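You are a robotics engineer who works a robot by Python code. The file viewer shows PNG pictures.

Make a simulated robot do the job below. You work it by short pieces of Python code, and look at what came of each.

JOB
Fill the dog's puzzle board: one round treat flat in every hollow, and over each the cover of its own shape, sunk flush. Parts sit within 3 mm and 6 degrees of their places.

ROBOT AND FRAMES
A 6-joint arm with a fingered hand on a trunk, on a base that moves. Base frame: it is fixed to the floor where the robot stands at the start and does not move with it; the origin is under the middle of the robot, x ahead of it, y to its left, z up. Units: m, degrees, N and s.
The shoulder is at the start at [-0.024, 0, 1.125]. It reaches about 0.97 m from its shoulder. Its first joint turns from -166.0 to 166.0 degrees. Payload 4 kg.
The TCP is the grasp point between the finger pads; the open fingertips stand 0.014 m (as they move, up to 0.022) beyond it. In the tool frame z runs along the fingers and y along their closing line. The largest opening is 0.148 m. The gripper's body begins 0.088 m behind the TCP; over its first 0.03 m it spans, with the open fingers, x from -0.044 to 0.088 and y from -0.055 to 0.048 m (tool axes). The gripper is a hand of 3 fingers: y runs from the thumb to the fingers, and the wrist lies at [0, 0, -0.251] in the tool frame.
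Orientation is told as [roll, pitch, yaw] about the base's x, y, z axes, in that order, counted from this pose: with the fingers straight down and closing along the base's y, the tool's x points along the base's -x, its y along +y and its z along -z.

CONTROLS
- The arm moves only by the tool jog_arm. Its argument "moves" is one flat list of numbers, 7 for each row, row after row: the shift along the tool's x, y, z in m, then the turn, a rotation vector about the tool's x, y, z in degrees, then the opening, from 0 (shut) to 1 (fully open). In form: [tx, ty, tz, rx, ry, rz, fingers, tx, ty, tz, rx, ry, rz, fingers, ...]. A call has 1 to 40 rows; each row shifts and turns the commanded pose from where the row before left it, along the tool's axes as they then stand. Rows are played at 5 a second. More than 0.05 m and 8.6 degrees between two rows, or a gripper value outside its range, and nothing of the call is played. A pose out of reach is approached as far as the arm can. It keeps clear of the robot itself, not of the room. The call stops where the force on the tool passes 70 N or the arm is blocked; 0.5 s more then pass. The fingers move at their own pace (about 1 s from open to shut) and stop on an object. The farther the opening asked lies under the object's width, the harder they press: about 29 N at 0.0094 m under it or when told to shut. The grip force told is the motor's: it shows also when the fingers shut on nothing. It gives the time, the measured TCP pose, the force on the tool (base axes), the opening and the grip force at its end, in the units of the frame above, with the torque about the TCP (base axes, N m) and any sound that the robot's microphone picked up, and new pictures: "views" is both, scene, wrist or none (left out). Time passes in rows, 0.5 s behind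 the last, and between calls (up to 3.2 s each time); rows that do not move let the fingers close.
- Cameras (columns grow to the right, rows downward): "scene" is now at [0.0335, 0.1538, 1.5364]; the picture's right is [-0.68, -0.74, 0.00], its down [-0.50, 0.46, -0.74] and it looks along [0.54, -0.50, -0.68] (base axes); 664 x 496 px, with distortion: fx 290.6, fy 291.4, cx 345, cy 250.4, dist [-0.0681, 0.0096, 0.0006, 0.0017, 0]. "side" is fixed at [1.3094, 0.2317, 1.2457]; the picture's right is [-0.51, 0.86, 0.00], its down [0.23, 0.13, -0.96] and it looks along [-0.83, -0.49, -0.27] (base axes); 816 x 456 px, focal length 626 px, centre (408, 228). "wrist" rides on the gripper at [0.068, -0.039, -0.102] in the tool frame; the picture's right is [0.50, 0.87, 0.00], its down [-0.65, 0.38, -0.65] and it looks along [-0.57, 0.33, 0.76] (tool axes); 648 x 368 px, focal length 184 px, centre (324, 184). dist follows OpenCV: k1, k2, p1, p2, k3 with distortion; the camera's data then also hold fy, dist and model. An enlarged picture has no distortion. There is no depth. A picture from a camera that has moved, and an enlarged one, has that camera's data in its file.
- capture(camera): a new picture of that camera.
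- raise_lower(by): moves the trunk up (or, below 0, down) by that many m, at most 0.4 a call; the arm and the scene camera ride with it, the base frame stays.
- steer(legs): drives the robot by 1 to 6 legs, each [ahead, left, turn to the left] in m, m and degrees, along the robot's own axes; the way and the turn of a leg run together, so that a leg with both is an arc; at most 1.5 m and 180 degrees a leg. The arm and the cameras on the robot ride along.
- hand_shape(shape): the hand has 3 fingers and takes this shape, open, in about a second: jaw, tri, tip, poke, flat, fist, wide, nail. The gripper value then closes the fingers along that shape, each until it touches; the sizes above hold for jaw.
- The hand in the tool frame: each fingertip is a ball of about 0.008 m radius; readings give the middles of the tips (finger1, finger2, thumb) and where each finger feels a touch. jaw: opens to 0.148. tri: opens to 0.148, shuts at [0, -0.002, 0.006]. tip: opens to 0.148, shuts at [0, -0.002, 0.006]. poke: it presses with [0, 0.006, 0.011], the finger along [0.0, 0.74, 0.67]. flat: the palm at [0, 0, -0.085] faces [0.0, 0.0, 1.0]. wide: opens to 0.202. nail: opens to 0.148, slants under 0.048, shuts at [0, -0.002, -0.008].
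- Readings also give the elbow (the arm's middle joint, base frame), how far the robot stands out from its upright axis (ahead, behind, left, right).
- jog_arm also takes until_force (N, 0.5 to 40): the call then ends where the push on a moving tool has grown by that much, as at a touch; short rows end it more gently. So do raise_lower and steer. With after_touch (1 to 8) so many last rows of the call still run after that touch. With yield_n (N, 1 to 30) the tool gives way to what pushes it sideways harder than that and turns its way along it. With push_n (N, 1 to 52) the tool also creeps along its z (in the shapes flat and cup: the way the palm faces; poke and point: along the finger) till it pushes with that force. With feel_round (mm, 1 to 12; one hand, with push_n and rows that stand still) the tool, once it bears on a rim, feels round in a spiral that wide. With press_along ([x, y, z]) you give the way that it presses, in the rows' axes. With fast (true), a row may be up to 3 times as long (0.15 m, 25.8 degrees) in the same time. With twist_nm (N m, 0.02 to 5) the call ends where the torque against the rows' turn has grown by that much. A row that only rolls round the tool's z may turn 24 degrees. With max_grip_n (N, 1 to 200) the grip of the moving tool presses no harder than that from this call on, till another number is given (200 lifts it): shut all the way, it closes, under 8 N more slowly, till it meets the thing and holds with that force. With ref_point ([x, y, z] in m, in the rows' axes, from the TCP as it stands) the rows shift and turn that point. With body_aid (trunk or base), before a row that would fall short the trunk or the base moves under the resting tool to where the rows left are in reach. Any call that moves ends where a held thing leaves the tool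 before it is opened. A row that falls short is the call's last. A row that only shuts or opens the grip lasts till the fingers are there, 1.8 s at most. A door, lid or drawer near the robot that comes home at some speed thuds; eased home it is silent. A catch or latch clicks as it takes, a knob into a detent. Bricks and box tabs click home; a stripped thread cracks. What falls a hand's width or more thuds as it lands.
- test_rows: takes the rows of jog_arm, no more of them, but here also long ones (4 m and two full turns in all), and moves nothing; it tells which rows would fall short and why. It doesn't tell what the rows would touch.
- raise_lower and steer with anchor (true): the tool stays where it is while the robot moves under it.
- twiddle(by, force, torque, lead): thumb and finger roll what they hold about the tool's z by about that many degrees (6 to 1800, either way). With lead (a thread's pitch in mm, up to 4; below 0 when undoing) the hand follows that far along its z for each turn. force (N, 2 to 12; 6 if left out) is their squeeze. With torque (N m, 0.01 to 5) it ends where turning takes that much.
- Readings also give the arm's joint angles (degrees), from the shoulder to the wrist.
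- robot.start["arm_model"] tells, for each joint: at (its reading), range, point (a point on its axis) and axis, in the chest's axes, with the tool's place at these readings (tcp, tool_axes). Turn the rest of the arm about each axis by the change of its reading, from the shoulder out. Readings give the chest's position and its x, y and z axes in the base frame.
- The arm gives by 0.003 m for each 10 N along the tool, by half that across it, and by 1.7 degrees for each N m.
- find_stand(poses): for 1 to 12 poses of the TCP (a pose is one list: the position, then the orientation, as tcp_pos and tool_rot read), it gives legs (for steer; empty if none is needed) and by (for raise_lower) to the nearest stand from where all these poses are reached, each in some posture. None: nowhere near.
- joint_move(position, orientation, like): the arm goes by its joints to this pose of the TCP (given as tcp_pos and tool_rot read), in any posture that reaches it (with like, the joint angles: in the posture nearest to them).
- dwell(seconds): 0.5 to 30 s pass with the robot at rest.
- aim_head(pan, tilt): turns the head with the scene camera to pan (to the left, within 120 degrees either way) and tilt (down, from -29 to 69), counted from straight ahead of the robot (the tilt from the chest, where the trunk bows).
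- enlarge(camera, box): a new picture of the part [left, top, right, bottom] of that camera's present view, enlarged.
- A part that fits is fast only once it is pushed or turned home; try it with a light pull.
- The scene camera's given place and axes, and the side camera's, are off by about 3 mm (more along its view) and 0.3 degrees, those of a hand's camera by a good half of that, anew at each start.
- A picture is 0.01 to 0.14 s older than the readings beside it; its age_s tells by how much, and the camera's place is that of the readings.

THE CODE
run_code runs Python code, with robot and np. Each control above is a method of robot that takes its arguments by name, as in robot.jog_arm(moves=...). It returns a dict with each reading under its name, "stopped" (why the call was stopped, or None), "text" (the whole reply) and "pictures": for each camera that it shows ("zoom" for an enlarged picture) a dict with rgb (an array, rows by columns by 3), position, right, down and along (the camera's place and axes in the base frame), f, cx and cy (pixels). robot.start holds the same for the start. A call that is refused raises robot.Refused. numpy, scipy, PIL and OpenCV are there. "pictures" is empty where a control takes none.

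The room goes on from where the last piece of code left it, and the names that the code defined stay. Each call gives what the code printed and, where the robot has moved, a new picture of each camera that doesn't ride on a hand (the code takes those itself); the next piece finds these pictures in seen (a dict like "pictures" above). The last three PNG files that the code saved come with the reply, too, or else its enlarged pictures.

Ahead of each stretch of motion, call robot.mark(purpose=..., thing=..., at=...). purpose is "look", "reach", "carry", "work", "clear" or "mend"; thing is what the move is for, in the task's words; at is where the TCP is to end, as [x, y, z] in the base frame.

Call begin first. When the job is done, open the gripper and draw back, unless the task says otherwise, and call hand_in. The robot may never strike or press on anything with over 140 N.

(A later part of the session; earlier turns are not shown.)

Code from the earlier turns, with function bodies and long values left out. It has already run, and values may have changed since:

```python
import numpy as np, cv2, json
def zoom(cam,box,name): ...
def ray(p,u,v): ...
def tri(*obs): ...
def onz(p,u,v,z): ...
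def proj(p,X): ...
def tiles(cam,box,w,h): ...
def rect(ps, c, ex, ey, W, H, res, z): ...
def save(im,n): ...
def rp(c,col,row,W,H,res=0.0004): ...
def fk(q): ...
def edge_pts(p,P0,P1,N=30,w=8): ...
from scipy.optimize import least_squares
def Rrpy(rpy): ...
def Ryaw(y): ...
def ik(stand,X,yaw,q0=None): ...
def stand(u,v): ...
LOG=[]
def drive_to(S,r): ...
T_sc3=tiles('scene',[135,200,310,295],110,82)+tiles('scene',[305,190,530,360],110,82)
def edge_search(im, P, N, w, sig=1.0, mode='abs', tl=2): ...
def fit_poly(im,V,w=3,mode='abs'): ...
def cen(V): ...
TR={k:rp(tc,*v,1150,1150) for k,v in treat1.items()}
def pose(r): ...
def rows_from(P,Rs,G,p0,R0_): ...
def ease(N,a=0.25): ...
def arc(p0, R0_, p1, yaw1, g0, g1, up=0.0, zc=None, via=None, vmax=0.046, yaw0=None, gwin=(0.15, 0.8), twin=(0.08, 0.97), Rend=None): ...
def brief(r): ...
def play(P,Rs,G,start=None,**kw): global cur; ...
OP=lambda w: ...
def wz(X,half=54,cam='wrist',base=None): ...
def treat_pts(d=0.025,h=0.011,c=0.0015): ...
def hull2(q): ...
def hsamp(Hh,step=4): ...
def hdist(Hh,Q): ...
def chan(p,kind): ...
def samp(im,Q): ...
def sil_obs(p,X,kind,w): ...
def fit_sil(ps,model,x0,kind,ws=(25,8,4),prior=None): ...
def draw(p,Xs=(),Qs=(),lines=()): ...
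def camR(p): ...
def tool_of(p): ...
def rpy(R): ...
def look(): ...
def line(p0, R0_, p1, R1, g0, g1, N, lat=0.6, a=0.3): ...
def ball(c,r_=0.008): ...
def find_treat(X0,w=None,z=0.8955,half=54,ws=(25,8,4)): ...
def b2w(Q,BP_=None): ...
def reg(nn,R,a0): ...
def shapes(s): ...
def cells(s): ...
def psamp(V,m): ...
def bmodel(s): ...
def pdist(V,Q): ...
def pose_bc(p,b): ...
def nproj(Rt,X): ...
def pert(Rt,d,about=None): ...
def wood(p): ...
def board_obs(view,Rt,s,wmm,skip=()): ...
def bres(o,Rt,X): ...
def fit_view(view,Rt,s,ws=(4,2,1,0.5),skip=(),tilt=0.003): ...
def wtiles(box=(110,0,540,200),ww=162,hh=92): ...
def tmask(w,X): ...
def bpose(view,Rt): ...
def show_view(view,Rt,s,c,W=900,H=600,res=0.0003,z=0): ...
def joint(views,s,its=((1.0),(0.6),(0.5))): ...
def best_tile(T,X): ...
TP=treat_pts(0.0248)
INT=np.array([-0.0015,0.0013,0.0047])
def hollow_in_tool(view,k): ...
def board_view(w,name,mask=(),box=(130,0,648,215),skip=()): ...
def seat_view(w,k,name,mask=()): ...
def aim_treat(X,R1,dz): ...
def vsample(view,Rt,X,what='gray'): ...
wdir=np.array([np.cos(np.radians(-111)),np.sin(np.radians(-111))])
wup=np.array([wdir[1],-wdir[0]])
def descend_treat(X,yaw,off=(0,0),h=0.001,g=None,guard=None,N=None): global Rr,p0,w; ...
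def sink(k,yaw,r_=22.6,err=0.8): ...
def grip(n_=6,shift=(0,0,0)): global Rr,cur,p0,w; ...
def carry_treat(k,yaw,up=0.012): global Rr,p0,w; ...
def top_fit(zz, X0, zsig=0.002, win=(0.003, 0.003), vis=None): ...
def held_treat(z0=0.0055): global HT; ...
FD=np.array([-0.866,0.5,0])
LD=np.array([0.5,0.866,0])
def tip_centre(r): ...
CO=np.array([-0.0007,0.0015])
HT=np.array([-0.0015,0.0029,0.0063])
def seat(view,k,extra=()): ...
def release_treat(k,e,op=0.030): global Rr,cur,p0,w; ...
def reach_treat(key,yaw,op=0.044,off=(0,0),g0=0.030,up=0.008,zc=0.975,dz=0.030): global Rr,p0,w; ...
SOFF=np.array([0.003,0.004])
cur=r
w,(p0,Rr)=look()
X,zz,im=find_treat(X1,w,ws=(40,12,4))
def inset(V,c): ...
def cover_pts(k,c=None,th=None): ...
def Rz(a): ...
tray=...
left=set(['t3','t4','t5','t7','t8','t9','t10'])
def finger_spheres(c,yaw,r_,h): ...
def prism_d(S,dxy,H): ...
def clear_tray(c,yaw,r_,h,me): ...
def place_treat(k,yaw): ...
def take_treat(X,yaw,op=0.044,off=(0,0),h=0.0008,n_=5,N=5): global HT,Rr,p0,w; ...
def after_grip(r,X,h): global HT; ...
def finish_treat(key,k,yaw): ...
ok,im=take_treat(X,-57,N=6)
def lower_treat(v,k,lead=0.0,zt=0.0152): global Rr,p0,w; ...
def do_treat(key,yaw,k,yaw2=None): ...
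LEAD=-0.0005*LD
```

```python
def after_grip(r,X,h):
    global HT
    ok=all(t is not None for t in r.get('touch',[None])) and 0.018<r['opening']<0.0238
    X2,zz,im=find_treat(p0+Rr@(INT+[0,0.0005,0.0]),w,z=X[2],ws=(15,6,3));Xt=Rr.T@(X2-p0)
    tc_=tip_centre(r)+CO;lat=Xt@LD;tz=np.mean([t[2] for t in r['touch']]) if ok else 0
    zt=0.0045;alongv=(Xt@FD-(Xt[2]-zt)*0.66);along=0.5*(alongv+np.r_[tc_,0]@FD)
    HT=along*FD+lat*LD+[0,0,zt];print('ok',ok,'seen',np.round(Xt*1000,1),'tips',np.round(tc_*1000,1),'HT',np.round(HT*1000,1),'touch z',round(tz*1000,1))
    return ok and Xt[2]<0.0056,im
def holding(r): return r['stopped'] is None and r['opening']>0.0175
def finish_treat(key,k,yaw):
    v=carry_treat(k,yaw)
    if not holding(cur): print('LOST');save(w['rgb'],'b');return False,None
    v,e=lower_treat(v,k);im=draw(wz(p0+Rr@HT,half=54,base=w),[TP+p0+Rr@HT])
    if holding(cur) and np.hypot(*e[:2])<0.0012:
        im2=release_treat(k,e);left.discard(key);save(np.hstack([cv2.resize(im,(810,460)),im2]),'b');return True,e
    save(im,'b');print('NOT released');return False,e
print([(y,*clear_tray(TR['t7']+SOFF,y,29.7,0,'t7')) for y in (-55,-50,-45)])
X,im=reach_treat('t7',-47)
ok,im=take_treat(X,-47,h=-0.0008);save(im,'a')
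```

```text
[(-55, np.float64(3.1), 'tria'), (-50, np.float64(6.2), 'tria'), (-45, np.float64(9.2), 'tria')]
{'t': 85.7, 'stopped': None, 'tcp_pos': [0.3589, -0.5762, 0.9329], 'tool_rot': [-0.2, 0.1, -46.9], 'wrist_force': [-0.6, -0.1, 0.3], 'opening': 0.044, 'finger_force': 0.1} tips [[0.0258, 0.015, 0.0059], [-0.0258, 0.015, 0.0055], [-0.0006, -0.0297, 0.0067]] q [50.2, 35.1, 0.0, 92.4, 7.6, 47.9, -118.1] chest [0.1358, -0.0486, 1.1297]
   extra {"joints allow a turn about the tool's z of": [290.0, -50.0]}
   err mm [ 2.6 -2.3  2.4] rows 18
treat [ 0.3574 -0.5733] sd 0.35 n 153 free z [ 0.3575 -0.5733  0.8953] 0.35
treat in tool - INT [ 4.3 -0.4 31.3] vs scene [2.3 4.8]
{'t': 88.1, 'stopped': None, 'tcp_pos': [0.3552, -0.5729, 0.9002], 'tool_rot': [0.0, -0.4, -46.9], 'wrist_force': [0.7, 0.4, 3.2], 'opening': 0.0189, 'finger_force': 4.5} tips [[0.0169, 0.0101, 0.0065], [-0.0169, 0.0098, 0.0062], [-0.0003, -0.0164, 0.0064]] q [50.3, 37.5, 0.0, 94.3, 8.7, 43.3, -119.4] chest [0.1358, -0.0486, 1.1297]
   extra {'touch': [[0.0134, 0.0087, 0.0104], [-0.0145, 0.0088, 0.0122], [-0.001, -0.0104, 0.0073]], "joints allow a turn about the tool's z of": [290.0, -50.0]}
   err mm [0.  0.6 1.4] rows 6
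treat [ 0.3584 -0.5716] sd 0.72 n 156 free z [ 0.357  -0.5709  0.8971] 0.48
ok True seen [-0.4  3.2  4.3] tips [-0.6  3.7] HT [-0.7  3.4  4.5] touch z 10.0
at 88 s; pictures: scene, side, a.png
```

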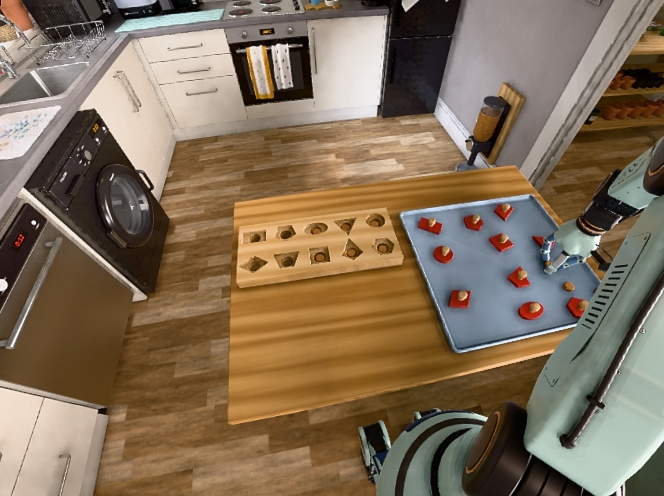

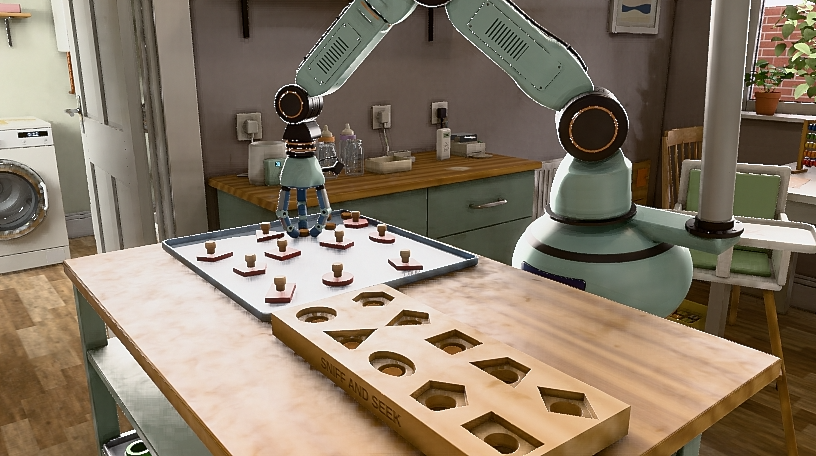

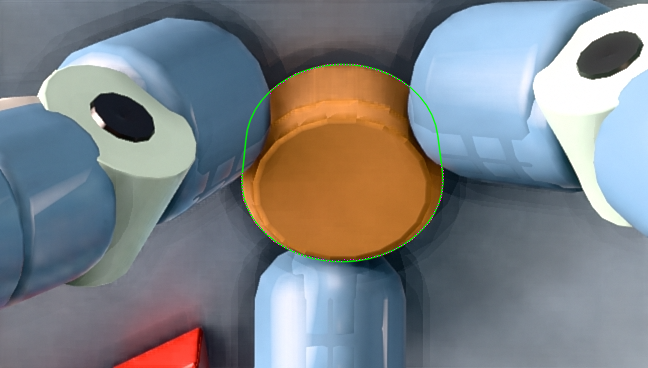

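```python
def held_again():
    global HT
    tc_=np.r_[tip_centre(cur)+CO,0];H0=np.array([tc_[0],tc_[1],HT[2]]);zz=wz(p0+Rr@H0,base=w);g=chan(zz,'treat');x=H0[:2].copy()
    M=lambda x:(TP*[1,1,-1]+[x[0],x[1],H0[2]])@Rr.T+p0
    for wd in (12,6,3):
        Pp,N=hsamp(hull2(proj(zz,M(x))),3);o,e_,ok=edge_search(zz['rgb'],Pp-.5,N,wd,tl=2);Q=Pp+o[:,None]*N
        ok&=(e_>3)&(samp(g,Q-3*N)>120)&(samp(g,Pp-3*N)>120)&((samp(g,Q+4*N)>90)|(N[:,1]>0.85))
        s=least_squares(lambda x:hdist(hull2(proj(zz,M(x))),Q[ok]),x,loss='cauchy',f_scale=wd/5,x_scale=1e-3);x=s.x
    S=np.r_[x,0];lat=0.75*S@LD+0.25*tc_@LD;along=0.5*(S@FD+tc_@FD);HT=along*FD+lat*LD+[0,0,HT[2]]
    print('held: seen',np.round(x*1000,1),'tips',np.round(tc_[:2]*1000,1),'HT',np.round(HT*1000,1),'n',ok.sum());return draw(zz,[M(x)],[Q[ok]])
def finish_treat(key,k,yaw):
    v=carry_treat(k,yaw)
    if not holding(cur): print('LOST');save(w['rgb'],'b');return False,None
    save(held_again(),'a')
    v,e=lower_treat(v,k);im=draw(wz(p0+Rr@HT,half=54,base=w),[TP+p0+Rr@HT])
    if holding(cur) and np.hypot(*e[:2])<0.0012:
        im2=release_treat(k,e);left.discard(key);save(np.hstack([cv2.resize(im,(810,460)),im2]),'b');return True,e
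    save(im,'b');print('NOT released');return False,e
HT=np.array([-0.0016,0.0022,0.0045]);LEAD=-0.0003*LD
done,e=finish_treat('t7','trap',-50)
```

```text
{'t': 92.6, 'stopped': None, 'tcp_pos': [0.7232, 0.0127, 0.9468], 'tool_rot': [0.2, 0.1, -49.8], 'wrist_force': [0.0, -0.5, -0.1], 'opening': 0.0217, 'finger_force': 5.2} tips [[0.0169, 0.0089, 0.0042], [-0.017, 0.0094, 0.0051], [0.0001, -0.0158, 0.0055]] q [-28.0, 33.4, 0.0, 88.9, -4.3, 50.8, -29.7] chest [0.1358, -0.0488, 1.1297]
   extra {'touch': [[0.0119, 0.0071, 0.0052], [-0.0128, 0.0071, 0.0052], [-0.0011, -0.0092, 0.0052]], "joints allow a turn about the tool's z of": [200.0, -140.0]}
   err mm [-1.3  0.5  0.2] rows 20
trap_hover n 311 med 0.39 (array([ 0.7385, -0.0816,  0.9141]), array([  -0.1656,    0.4471, -112.1941]))
hollow - treat bottom [-1.4  1.3 17.3]
held: seen [-1.4  3.6] tips [-0.8  3.9] HT [-1.2  3.7  4.5] n 132
{'t': 93.7, 'stopped': None, 'tcp_pos': [0.7244, 0.0112, 0.931], 'tool_rot': [0.3, 0.1, -49.8], 'wrist_force': [0.6, 0.2, -1.0], 'opening': 0.0217, 'finger_force': 5.2} tips [[0.0169, 0.0089, 0.0042], [-0.017, 0.0094, 0.0051], [0.0001, -0.0158, 0.0055]] q [-27.6, 35.1, 0.0, 89.2, -4.4, 48.9, -29.9] chest [0.1358, -0.0488, 1.1297]
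   extra {'touch': [[0.0105, 0.007, 0.0044], [-0.0114, 0.0066, 0.0052], [-0.0005, -0.0095, 0.004]], "joints allow a turn about the tool's z of": [200.0, -140.0]}
   err mm [-0.4 -0.2  1. ] rows 4
trap_low n 229 med 0.44 (array([ 0.7377, -0.083 ,  0.9134]), array([   0.0735,    0.2306, -112.1928]))
left over mm [ 0.4 -0.2 -0.2]
{'t': 94.8, 'stopped': None, 'tcp_pos': [0.7243, 0.0112, 0.9312], 'tool_rot': [0.3, 0.1, -49.8], 'wrist_force': [-0.5, 0.5, 0.1], 'opening': 0.0307, 'finger_force': 0.1} tips [[0.02, 0.011, 0.0056], [-0.0195, 0.0121, 0.0063], [-0.0003, -0.0221, 0.006]] q [-27.6, 35.1, 0.0, 89.2, -4.4, 48.9, -29.9] chest [0.1358, -0.0488, 1.1297]
   extra {'mean force': [0.08, 0.07, -0.16], "joints allow a turn about the tool's z of": [200.0, -140.0]}
trap_rel n 239 med 0.52 (array([ 0.7378, -0.0829,  0.9134]), array([  -0.0027,    0.2219, -112.1995]))
seat trap [-1.3  0.1] | 1.3 score 9.1
in tool: along finger2 0.2 lateral 1.3
at 95 s; pictures: scene, side, a.png, b.png
```

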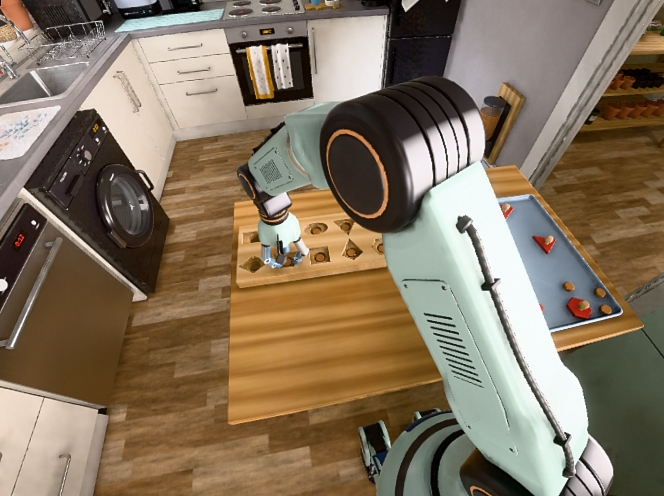

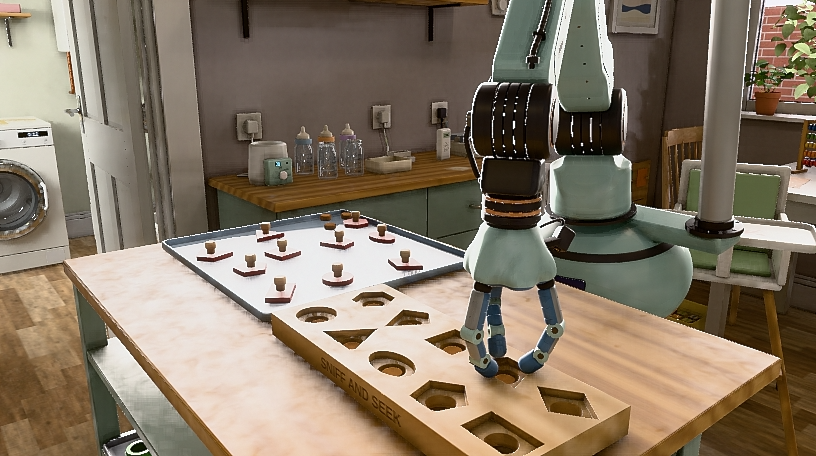

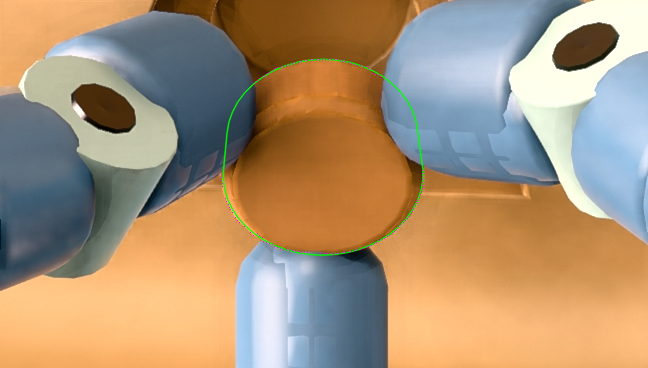

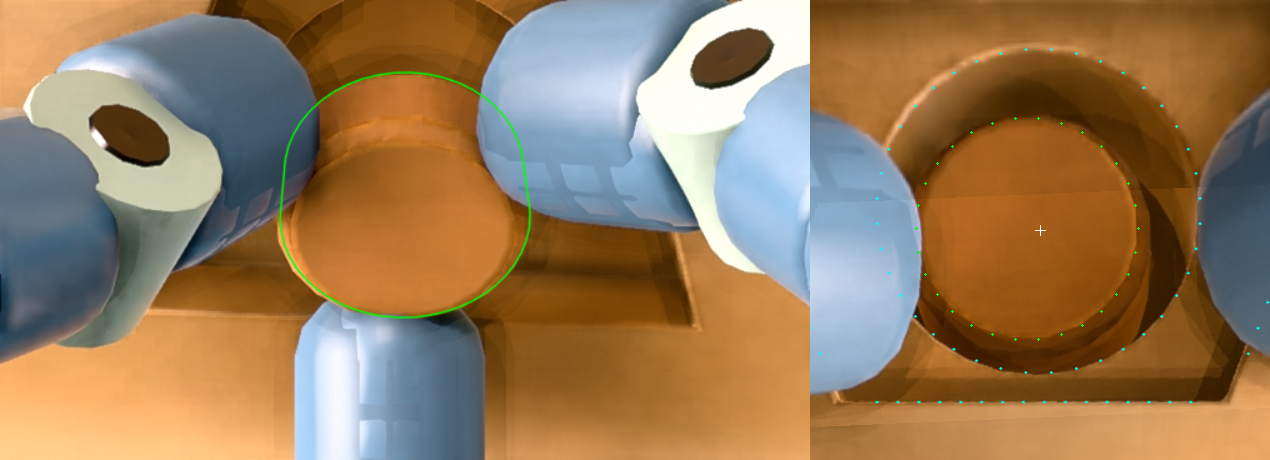

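```python
print([(y,*clear_tray(TR['t8']+SOFF,y,29.7,0,'t8')) for y in (-70,-65,-60,-55,-50)])
LEAD=-0.0005*LD
X,im=reach_treat('t8',-60)
zb8=tiles('wrist',[0,0,420,200],162,92);pose8=(p0,Rr)
save(cv2.resize(w['rgb'],None,fx=1.5,fy=1.5),'c')
ok,im=take_treat(X,-60,h=-0.0005);save(im,'a')
if ok: done,e=finish_treat('t8','pent',-60)
```

```text
[(-70, np.float64(7.0), 'hexa'), (-65, np.float64(10.2), 'hexa'), (-60, np.float64(12.1), 't9'), (-55, np.float64(10.3), 't9'), (-50, np.float64(9.2), 't9')]
{'t': 99.2, 'stopped': None, 'tcp_pos': [0.2902, -0.556, 0.93], 'tool_rot': [0.3, -0.3, -60.0], 'wrist_force': [-0.5, 0.2, 0.5], 'opening': 0.0444, 'finger_force': 0.1} tips [[0.0266, 0.0153, 0.0059], [-0.0259, 0.015, 0.0068], [-0.0006, -0.0302, 0.0063]] q [56.9, 31.3, 0.0, 101.6, 9.7, 43.3, -113.7] chest [0.1358, -0.0488, 1.1297]
   extra {"joints allow a turn about the tool's z of": [280.0, -60.0]}
   err mm [ 0.7  1.3 -0.5] rows 20
treat [ 0.2905 -0.5569] sd 0.37 n 156 free z [ 0.2905 -0.5569  0.8955] 0.36
treat in tool - INT [ 1.7 -2.3 29.4] vs scene [2.1 5. ]
{'t': 101.8, 'stopped': None, 'tcp_pos': [0.2871, -0.5556, 0.9007], 'tool_rot': [0.3, -0.3, -60.0], 'wrist_force': [0.6, 0.2, 0.6], 'opening': 0.0213, 'finger_force': 5.3} tips [[0.0173, 0.0097, 0.0052], [-0.016, 0.0088, 0.0059], [0.0001, -0.0173, 0.0061]] q [56.9, 34.2, 0.0, 102.5, 10.4, 39.5, -114.6] chest [0.1358, -0.0488, 1.1297]
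   extra {'touch': [[0.0111, 0.0064, 0.0054], [-0.0108, 0.0061, 0.0057], [-0.0023, -0.0108, 0.0057]], "joints allow a turn about the tool's z of": [280.0, -50.0]}
   err mm [-1.1  0.9  1.4] rows 6
treat [ 0.2892 -0.5551] sd 0.63 n 151 free z [ 0.2888 -0.5549  0.8963] 0.7
ok True seen [-0.6  2.4  4.6] tips [0.2 2.7] HT [-0.3  2.3  4.5] touch z 5.6
{'t': 106.3, 'stopped': None, 'tcp_pos': [0.8048, -0.0202, 0.9456], 'tool_rot': [-0.2, -0.1, -59.7], 'wrist_force': [0.7, 0.5, -0.1], 'opening': 0.0213, 'finger_force': 5.0} tips [[0.0162, 0.0096, 0.0061], [-0.016, 0.0088, 0.0059], [0.0002, -0.0171, 0.0052]] q [-24.1, 45.2, 0.0, 65.9, -3.6, 62.2, -24.6] chest [0.1359, -0.0488, 1.1297]
   extra {'touch': [[0.011, 0.0074, 0.0065], [-0.0107, 0.0053, 0.0067], [-0.0019, -0.0117, 0.0061]], "joints allow a turn about the tool's z of": [190.0, -140.0]}
   err mm [-3.8  2.3 -1. ] rows 21
pent_hover n 433 med 0.47 (array([ 0.7388, -0.0834,  0.9142]), array([   0.0092,    0.2717, -112.1294]))
hollow - treat bottom [-4.7  2.6 15.1]
held: seen [-1.1  2.6] tips [-0.4  2.5] HT [-0.8  2.5  4.5] n 130
{'t': 107.4, 'stopped': None, 'tcp_pos': [0.8099, -0.0218, 0.93], 'tool_rot': [0.1, 0.0, -59.7], 'wrist_force': [0.7, -0.3, 0.2], 'opening': 0.0213, 'finger_force': 4.8} tips [[0.0162, 0.0096, 0.0061], [-0.016, 0.0088, 0.0059], [0.0002, -0.0171, 0.0052]] q [-23.7, 47.0, 0.0, 65.0, -3.5, 61.1, -25.0] chest [0.1358, -0.0488, 1.1297]
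   extra {'touch': [[0.0109, 0.0068, 0.0063], [-0.0109, 0.0055, 0.0061], [-0.0015, -0.0105, 0.0058]], "joints allow a turn about the tool's z of": [190.0, -140.0]}
   err mm [0.4 1.8 0.1] rows 4
pent_low n 355 med 0.44 (array([ 0.7377, -0.0825,  0.9148]), array([   0.1493,    0.3086, -112.1545]))
left over mm [ 0.3 -0.9  0.3]
{'t': 108.4, 'stopped': None, 'tcp_pos': [0.8098, -0.0218, 0.9302], 'tool_rot': [0.1, 0.0, -59.7], 'wrist_force': [0.2, -0.3, -0.5], 'opening': 0.0303, 'finger_force': 0.0} tips [[0.02, 0.0119, 0.0058], [-0.0204, 0.0116, 0.0057], [0.0009, -0.0218, 0.006]] q [-23.7, 46.9, 0.0, 65.1, -3.5, 61.1, -25.0] chest [0.1358, -0.0488, 1.1297]
   extra {'mean force': [-0.04, 0.1, 0.17], "joints allow a turn about the tool's z of": [190.0, -140.0]}
pent_rel n 355 med 0.44 (array([ 0.7376, -0.0825,  0.9149]), array([   0.1419,    0.3133, -112.1612]))
seat pent [-0.4  0.7] | 0.8 score 8.8
in tool: along finger2 0.6 lateral 0.5
at 108 s; pictures: scene, side, c.png, a.png, b.png
```

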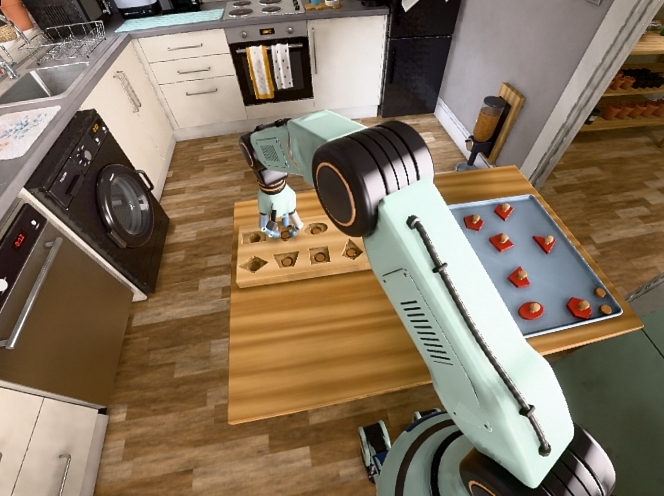

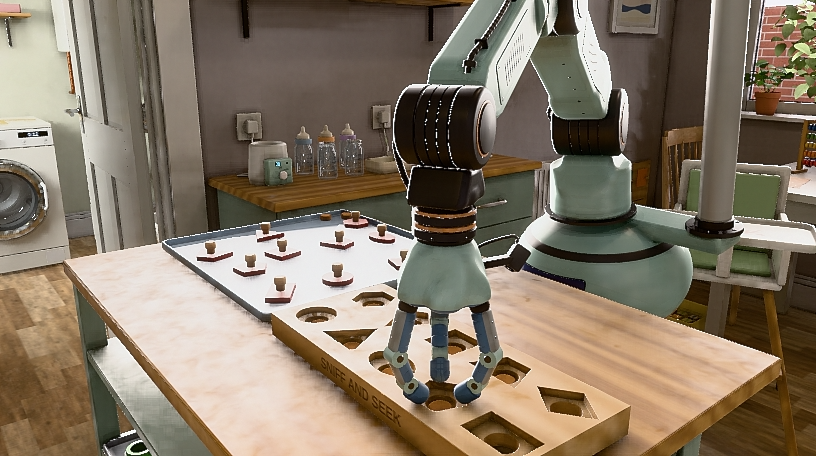

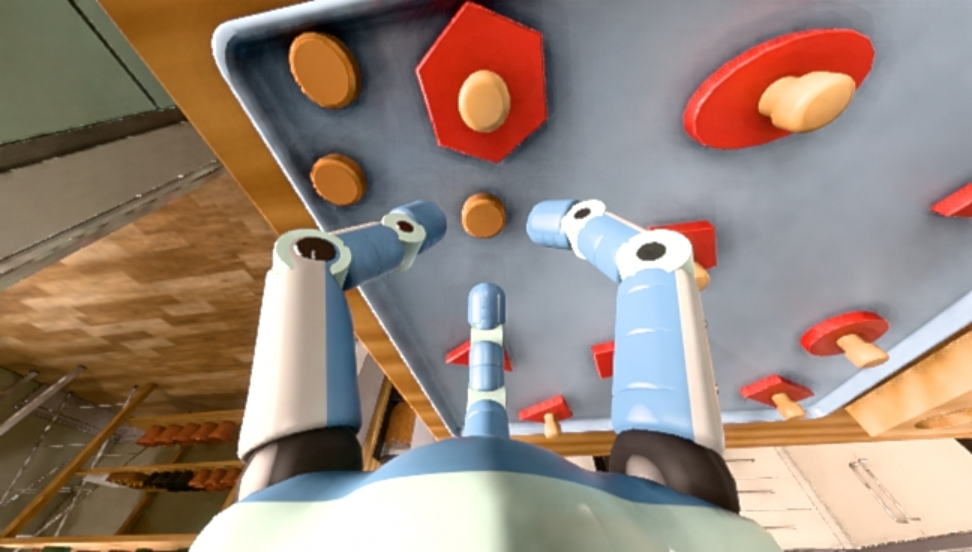

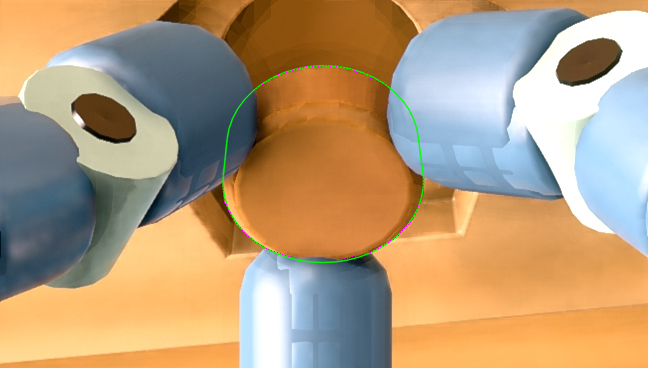

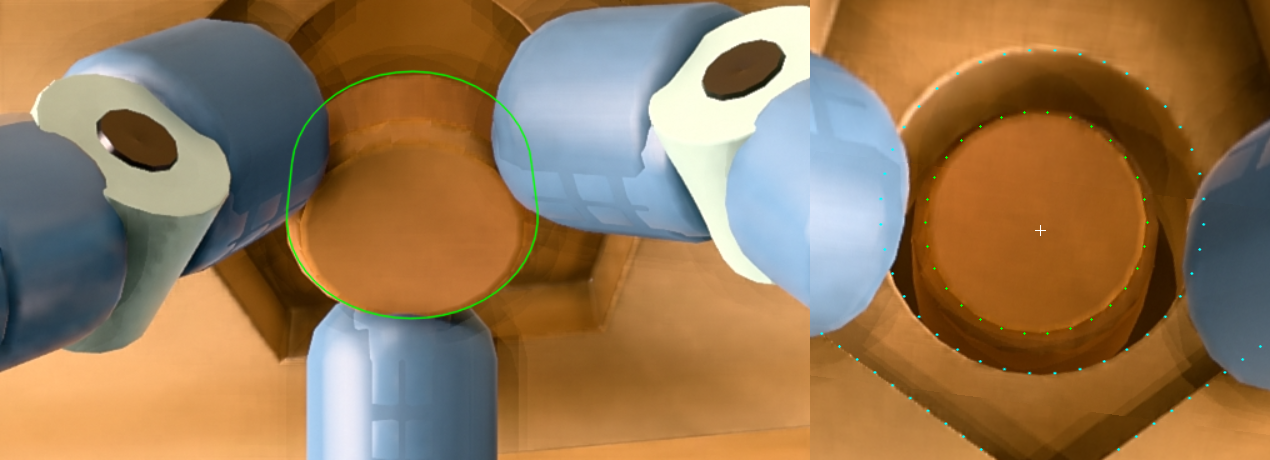

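```python
TW={}
for k in ('t9','t10'):
    X0=np.r_[TR[k]+SOFF,0.8955];p=best_tile(zb8,X0)
    x,Qs,s=fit_sil(zb8 if False else p,lambda x:TP+[x[0],x[1],0.8955],X0[:2],'treat',ws=(40,12,4));TW[k]=x;print(k,x,np.round((x-TR[k])*1e3,1),np.std(s.fun),len(s.fun))
cc=(TW['t9']+TW['t10'])/2-0.015*wdir
ims=[]
for T,c_,z in ((zb8,cc,0.8955),(T_sc3,cc-[0.0021,0.005],0.897)):
    im=rect(T,c_,wdir,-wup,650,650,0.0002,z)
    for k,x in TW.items():
        u=325+(x-cc)@wdir/0.0002;v_=325+(x-cc)@(-wup)/0.0002
        cv2.circle(im,(int(u),int(v_)),55,(0,255,0),1)
        for j in range(15,45,5):
            cv2.line(im,(int(u+j*5),int(v_-8)),(int(u+j*5),int(v_+8)),(255,0,0),1)
            if k=='t10': cv2.line(im,(int(u-8),int(v_+j*5)),(int(u+8),int(v_+j*5)),(255,0,0),1)
    ims.append(im)
save(np.hstack(ims),'a');print(wdir,wup)
```

```text
t9 [ 0.2346 -0.6117] [3.  4.3] 0.424209224168081 149
t10 [ 0.2003 -0.5794] [2.3 4.6] 0.603825886991609 182
[-0.3584 -0.9336] [-0.9336  0.3584]
at 108 s; pictures: a.png
```

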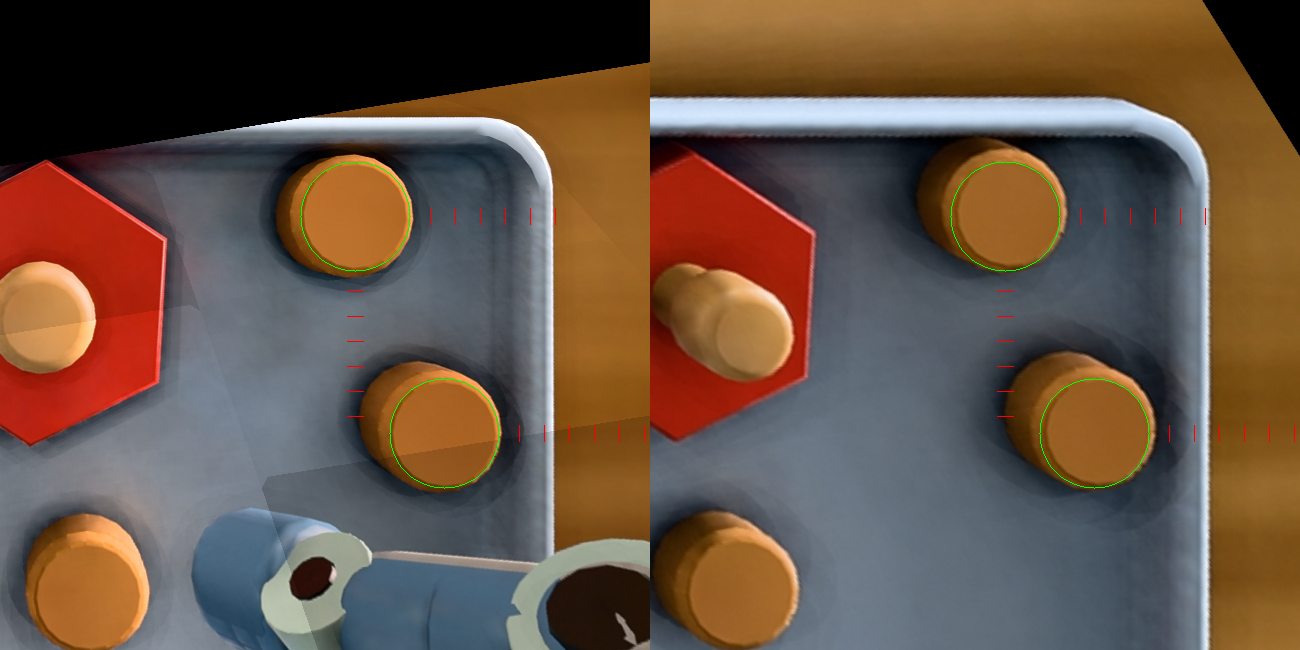

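```python
print([np.round(-((tray[i]-TW[k])@np.array([-(tray[(i+1)%4]-tray[i])[1],(tray[(i+1)%4]-tray[i])[0]]))/np.linalg.norm(tray[(i+1)%4]-tray[i])*1e3,1) for k in TW for i in range(4)])
for k in TW: TR[k]=TW[k]-SOFF
def best_slide(k,need=3.0):
    out=[]
    for yaw in range(-100,-35,5):
        best=None
        for d in np.arange(8,46,2):
            for a in range(-40,140,10):
                c=TW[k]+d*1e-3*np.array([np.cos(np.radians(a)),np.sin(np.radians(a))]);cl=clear_tray(c,yaw,29.7,0,k)
                if cl[0]>=need and (best is None or cl[0]>best[3][0]): best=(yaw,d,a,cl)
            if best: break
        out.append(best)
    return out
print(left);print(best_slide('t9'));left.discard('t9');print(best_slide('t10'));left.add('t9')
```

```text
[np.float64(424.4), np.float64(64.9), np.float64(23.2), np.float64(353.6), np.float64(406.9), np.float64(21.3), np.float64(41.0), np.float64(397.2)]
{'t9', 't10'}
[(-100, np.int64(42), 20, (np.float64(3.6), 'wall')), (-95, np.int64(36), 20, (np.float64(3.0), 'wall')), (-90, np.int64(32), 20, (np.float64(3.4), 'wall')), (-85, np.int64(22), 30, (np.float64(3.0), 'wall')), (-80, np.int64(16), 50, (np.float64(3.1), 'wall')), (-75, np.int64(22), 40, (np.float64(3.0), 'hexa')), (-70, np.int64(28), 30, (np.float64(3.0), 'wall')), (-65, np.int64(34), 30, (np.float64(3.0), 'hexa')), (-60, np.int64(44), 20, (np.float64(3.8), 'wall')), None, None, None, None]
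[None, (-95, np.int64(44), -10, (np.float64(3.4), 'hexa')), None, None, None, None, None, None, None, None, None, None, None]
at 108 s; pictures: none, as the robot has not moved
```

```python
tray=inset(tray*1000,1.4)/1000
def best_slide(k,need=2.0,yaws=range(-110,-55,5)):
    out=[]
    for yaw in yaws:
        best=None
        for d in np.arange(8,62,2):
            for a in range(-40,140,5):
                c=TW[k]+d*1e-3*np.array([np.cos(np.radians(a)),np.sin(np.radians(a))]);cl=clear_tray(c,yaw,29.7,0,k)
                if cl[0]>=need and (best is None or cl[0]>best[3][0]): best=(yaw,int(d),a,(float(cl[0]),cl[1]))
            if best: break
        out.append(best)
    return out
print(best_slide('t9',3,(-84,-81,-78)));left.discard('t9');print(best_slide('t10',3));left.add('t9')
Y=-81;X1=np.r_[TW['t9'],0.8957]
SC=np.array([-0.0018,0.0016,0.0])   # middle of the shut tips, as the wrist camera sees it
tgt=X1-Ryaw(Y)@SC+[0,0,0.0155+0.022]
robot.mark(purpose='reach',thing='treat by the rim',at=[tgt[0],tgt[1],0.911])
P,Rs,G=arc(p0,Rr,tgt,Y,OP(0.030),OP(0.002),up=0.008,zc=0.98,gwin=(0.2,0.201))
r=play(P,Rs,G,start=(p0,Rr));w,(p0,Rr)=look()
X,zz,im=find_treat(X1,w,ws=(30,10,4));print('treat in tool',np.round((Rr.T@(X-p0))*1000,1),'tips',tip_centre(cur)+CO);save(im,'a');save(wz(X,half=108,base=w)['rgb'],'b')
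```

```text
[(-84, 22, 35, (3.3, 'wall')), (-81, 18, 45, (3.6, 'wall')), (-78, 20, 45, (3.1, 'hexa'))]
[(-110, 46, 0, (3.7, 'wall')), (-105, 46, 0, (3.9, 'wall')), (-100, 44, -5, (3.9, 'wall')), (-95, 44, -10, (3.4, 'hexa')), (-90, 46, -15, (3.6, 'wall')), (-85, 48, -20, (3.1, 'wall')), (-80, 52, -20, (4.2, 'hexa')), (-75, 58, -15, (3.7, 'hexa')), None, None, None]
{'t': 113.3, 'stopped': None, 'tcp_pos': [0.235, -0.6132, 0.9314], 'tool_rot': [0.0, 0.6, -80.7], 'wrist_force': [0.6, 0.0, -0.7], 'opening': 0.0001, 'finger_force': 5.0} tips [[0.007, 0.0042, 0.005], [-0.0063, 0.0033, 0.0073], [0.0002, -0.0074, 0.005]] q [63.7, 37.8, 0.0, 90.4, 9.0, 49.3, -98.8] chest [0.1358, -0.0489, 1.1297]
   extra {"joints allow a turn about the tool's z of": [270.0, -70.0]}
   err mm [ 2.3 -3.  -1.8] rows 23
treat [ 0.2334 -0.6134] sd 0.45 n 110 free z [ 0.2332 -0.6132  0.8961] 0.38
treat in tool [ 0.2 -1.5 33.9] tips [-0.0001  0.0017]
at 113 s; pictures: scene, side, a.png, b.png
```

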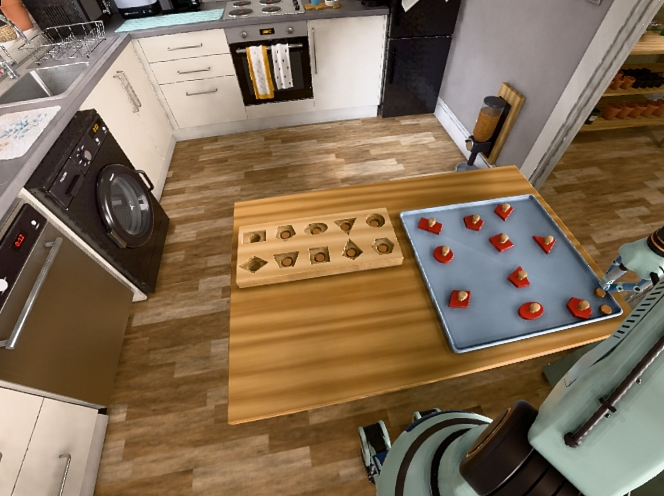

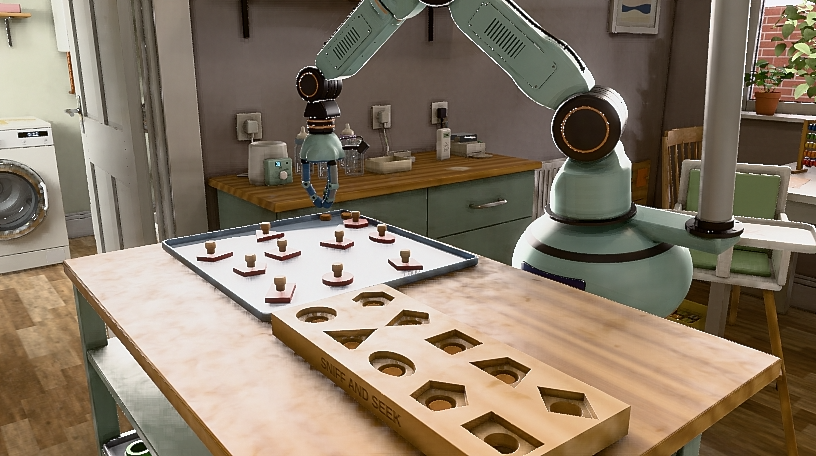

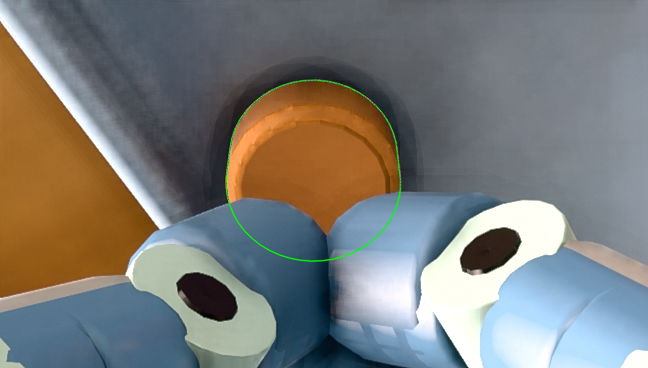

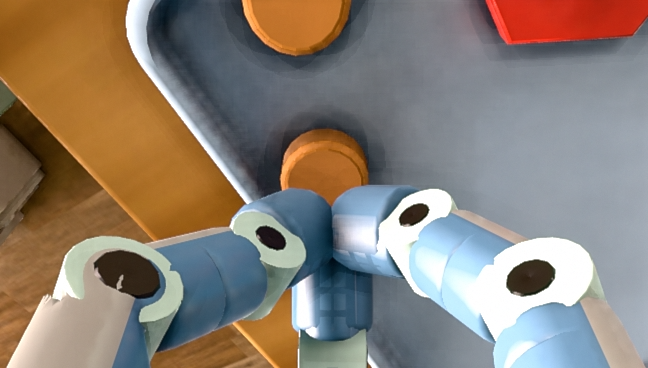

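```python
def drag(X,yaw,dist,az,fr=(0.2,0.35,0.3,0.15),op=0.044):
    global cur,w,p0,Rr
    R1=Ryaw(yaw);tgt=np.array(X)-R1@np.array([-0.001,0.0016,0])+[0,0,0.0155-0.006];g=OP(0.002)
    P,Rs,G=line(p0,Rr,tgt,R1,g,g,5,lat=0.4,a=0);rows=rows_from(P,Rs,G,p0,Rr)
    D=R1.T@np.array([np.cos(np.radians(az)),np.sin(np.radians(az)),0])*dist
    tail=[[0,0,0.0010,0,0,0,g]]+[[*(D*f),0,0,0,g] for f in fr]+[[0,0,-0.008,0,0,0,g],[0,0,-0.006,0,0,0,OP(op)]]
    end=tgt+R1@D;robot.mark(purpose='work',thing='treat by the rim: slide it clear',at=[end[0],end[1],0.925])
    r=robot.jog_arm(moves=rows+[float(x) for t in tail for x in t],until_force=2.0,after_touch=len(tail));cur=r;LOG.append(r);brief(r)
    w,(p0,Rr)=look();X2,zz,im=find_treat(np.array(X)+R1@D,w,ws=(40,12,4));print('moved',np.round((X2-X)*1000,1),'in tool - INT',np.round((Rr.T@(X2-p0)-INT)*1000,1));return X2,im
X2,im=drag(X,-81,0.020,45);save(im,'a');save(wz(X2,half=108,base=w)['rgb'],'b')
print(clear_tray(X2[:2],-81,29.7,0,'t9'))
```

```text
{'t': 116.7, 'stopped': None, 'tcp_pos': [0.2469, -0.5958, 0.9262], 'tool_rot': [0.0, -0.3, -81.2], 'wrist_force': [-0.7, -0.3, 0.4], 'opening': 0.0353, 'finger_force': 0.1} tips [[0.0228, 0.0137, 0.0062], [-0.0224, 0.0127, 0.0056], [-0.0001, -0.0276, 0.0064]] q [62.3, 35.9, 0.0, 94.6, 9.4, 45.9, -97.4] chest [0.1358, -0.0488, 1.1297]
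   extra {"joints allow a turn about the tool's z of": [270.0, -70.0], 'a touch in row 6; it went on from row 7': ''}
treat [ 0.2422 -0.6048] sd 1.8 n 18 free z [ 0.2426 -0.6057  0.8937] 1.26
moved [ 9.4  7.4 -2.4] in tool - INT [-5.4 -7.  27.2]
(np.float64(-2.8), 'wall')
at 117 s; pictures: scene, side, a.png, b.png
```

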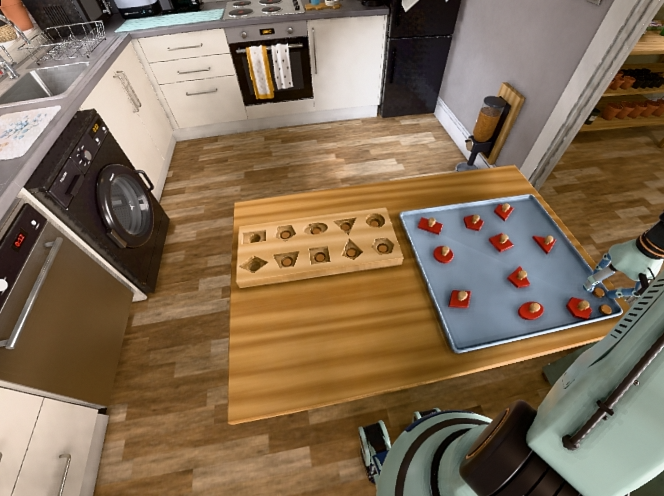

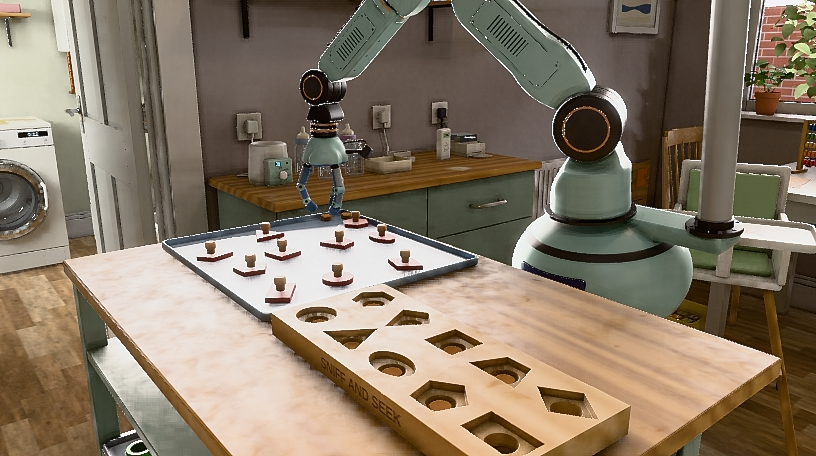

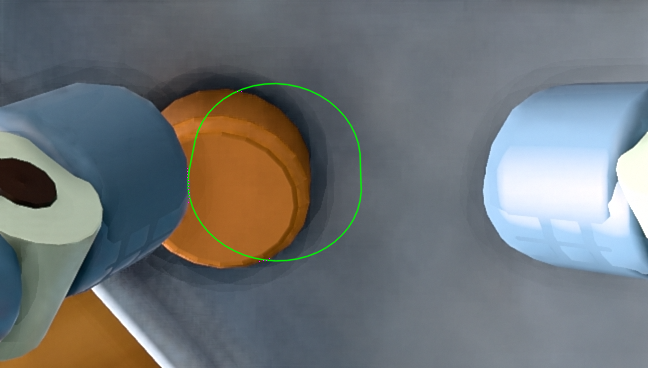

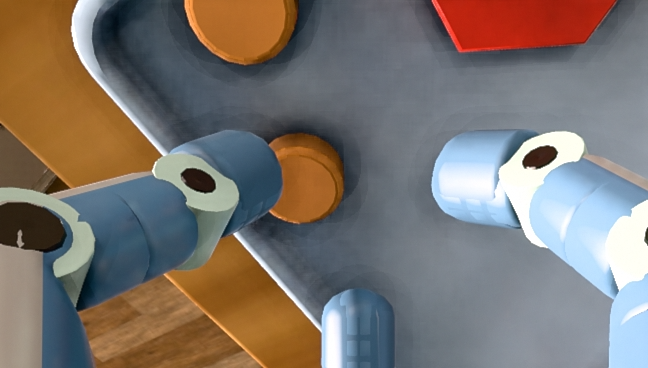

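```python
w,(p0,Rr)=look();zz=wz(X2,base=w);X0=onz(zz,225,195,0.8955)
X3,zz,im=find_treat(X0,w,ws=(15,6,4));save(im,'a');print('moved',np.round((X3-X)*1000,1),'in tool',np.round(Rr.T@(X3-p0)*1000,1),cur['text'])
print('to wall',-pdist(tray*1000,X3[None,:2]*1000), -pdist(tray*1000,X[None,:2]*1000))
for r_,op in ((29.7,44),(27.7,40),(26.2,37)):
    print(op,[(d,float(clear_tray(X3[:2]-d*1e-3*wdir,-81,r_,0,'t9')[0])) for d in (0,2,4,6,8)])
```

```text
treat [ 0.2368 -0.6104] sd 0.41 n 140 free z [ 0.2367 -0.6102  0.8959] 0.41
moved [ 3.5  2.9 -0.2] in tool [-10.5 -12.3  29.7] t: 116.7
tcp_pos: [0.2469, -0.5958, 0.9262]
tool_rot: [0.0, -0.3, -81.2]
wrist_force: [-0.7, -0.3, 0.4]
wrist_torque: [-0.02, 0.0, 0.02]
opening: 0.0353
finger_force: 0.1
shape: jaw
fingertips: [[0.0228, 0.0137, 0.0062], [-0.0224, 0.0127, 0.0056], [-0.0001, -0.0276, 0.0064]]
joint angles: [62.3, 35.9, 0.0, 94.6, 9.4, 45.9, -97.4]
elbow: [0.2315, -0.321, 1.3907]
joints allow a turn about the tool's z of: [270.0, -70.0]
a touch in row 6; it went on from row 7
trunk travel left (down, up): [-0.275, 0.042]
robot x, y, heading: [0.1883, -0.0696, -19.9]
stands out: [0.297, 0.278, 0.347, 0.533]
chest position: [0.1358, -0.0488, 1.1297]
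chest axes: [[0.9319, -0.3378, -0.1322], [0.3408, 0.9401, 0.0], [0.1243, -0.0451, 0.9912]]
head pan, tilt: [-11.9, 54.0]
to wall [23.8962] [19.9222]
44 [(0, -7.6), (2, -6.2), (4, -4.6), (6, -3.0), (8, -1.4)]
40 [(0, -7.0), (2, -5.3), (4, -3.8), (6, -2.2), (8, -0.6)]
37 [(0, -6.4), (2, -4.8), (4, -3.2), (6, -1.6), (8, -0.0)]
at 117 s; pictures: a.png
```

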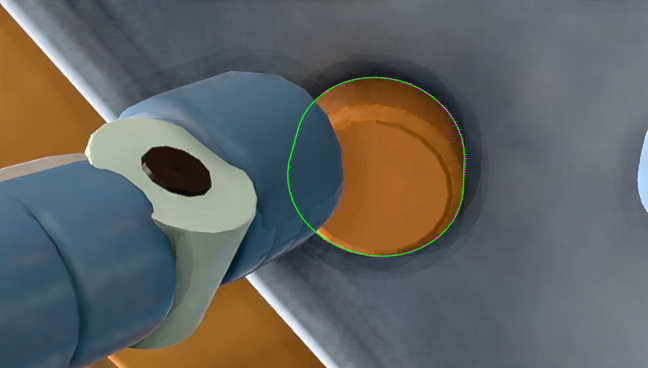

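```python
THB=np.array([-0.0007,-0.030,0.0157])
def thumb_drag(X,yaw,D,key,op=0.044,purpose='mend',N=4,first=4):
    global cur,w,p0,Rr
    R1=Ryaw(yaw);u=np.r_[D/np.linalg.norm(D),0];tgt=np.array(X)+0.0015*u-R1@THB;end=tgt+np.r_[D,0]
    print('clear',[clear_tray((tgt+(end-tgt)*f)[:2],yaw,29.7,11,key) for f in (0,.5,1)])
    robot.mark(purpose=purpose,thing='treat by the rim: slide it clear',at=[float(x) for x in end])
    P,Rs,G=line(p0,Rr,tgt-[0,0,0.0006],R1,OP(op),OP(op),first,lat=0.6);r=play(P,Rs,G,start=(p0,Rr))
    s=np.diff(np.r_[0,ease(N,0.3)]);Dt=R1.T@np.r_[D,0];still=[0,0,0,0,0,0,OP(op)]
    rows=(still if r['wrist_force'][2]<1.5 else [])+[float(x) for f in s for x in [*(Dt*f),0,0,0,OP(op)]]
    r=robot.jog_arm(moves=rows,push_n=3);cur=r;LOG.append(r);brief(r)
    w,(p0,Rr)=look();zz=wz(np.array(X)+np.r_[D,0],half=81,base=w);return draw(zz,[TP+np.array(X)+np.r_[D,0]])
D=TW['t9']+0.021*np.array([np.cos(np.radians(45)),np.sin(np.radians(45))])-X3[:2];print(D)
im=thumb_drag(X3,-81,D,'t9');save(im,'a');zoom('side',[290,180,380,230],'b')
```

```text
[0.0127 0.0134]
clear [(np.float64(12.4), 'wall'), (np.float64(19.2), 'wall'), (np.float64(21.1), 't10')]
{'t': 118.0, 'stopped': None, 'tcp_pos': [0.2662, -0.6038, 0.9115], 'tool_rot': [0.0, -0.3, -80.7], 'wrist_force': [0.2, -0.6, -0.3], 'opening': 0.0433, 'finger_force': 0.0} tips [[0.0262, 0.0157, 0.0059], [-0.0259, 0.0152, 0.006], [0.0003, -0.0303, 0.0062]] q [60.2, 38.2, 0.0, 92.7, 9.3, 45.4, -95.7] chest [0.1358, -0.0487, 1.1297]
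   extra {"joints allow a turn about the tool's z of": [260.0, -70.0]}
   err mm [-1.1 -0.   0.5] rows 4
{'t': 119.5, 'stopped': None, 'tcp_pos': [0.2793, -0.5896, 0.9111], 'tool_rot': [0.0, -0.4, -80.5], 'wrist_force': [0.3, -1.7, 2.6], 'opening': 0.0437, 'finger_force': 0.1} tips [[0.0262, 0.0157, 0.0059], [-0.0259, 0.0152, 0.006], [0.0003, -0.0303, 0.0062]] q [58.5, 36.8, 0.0, 95.4, 9.2, 43.8, -94.1] chest [0.1357, -0.0487, 1.1297]
   extra {'touch': [None, None, [-0.0018, -0.0319, 0.0144]], "joints allow a turn about the tool's z of": [260.0, -70.0]}
at 119 s; pictures: scene, side, a.png, b.png
```

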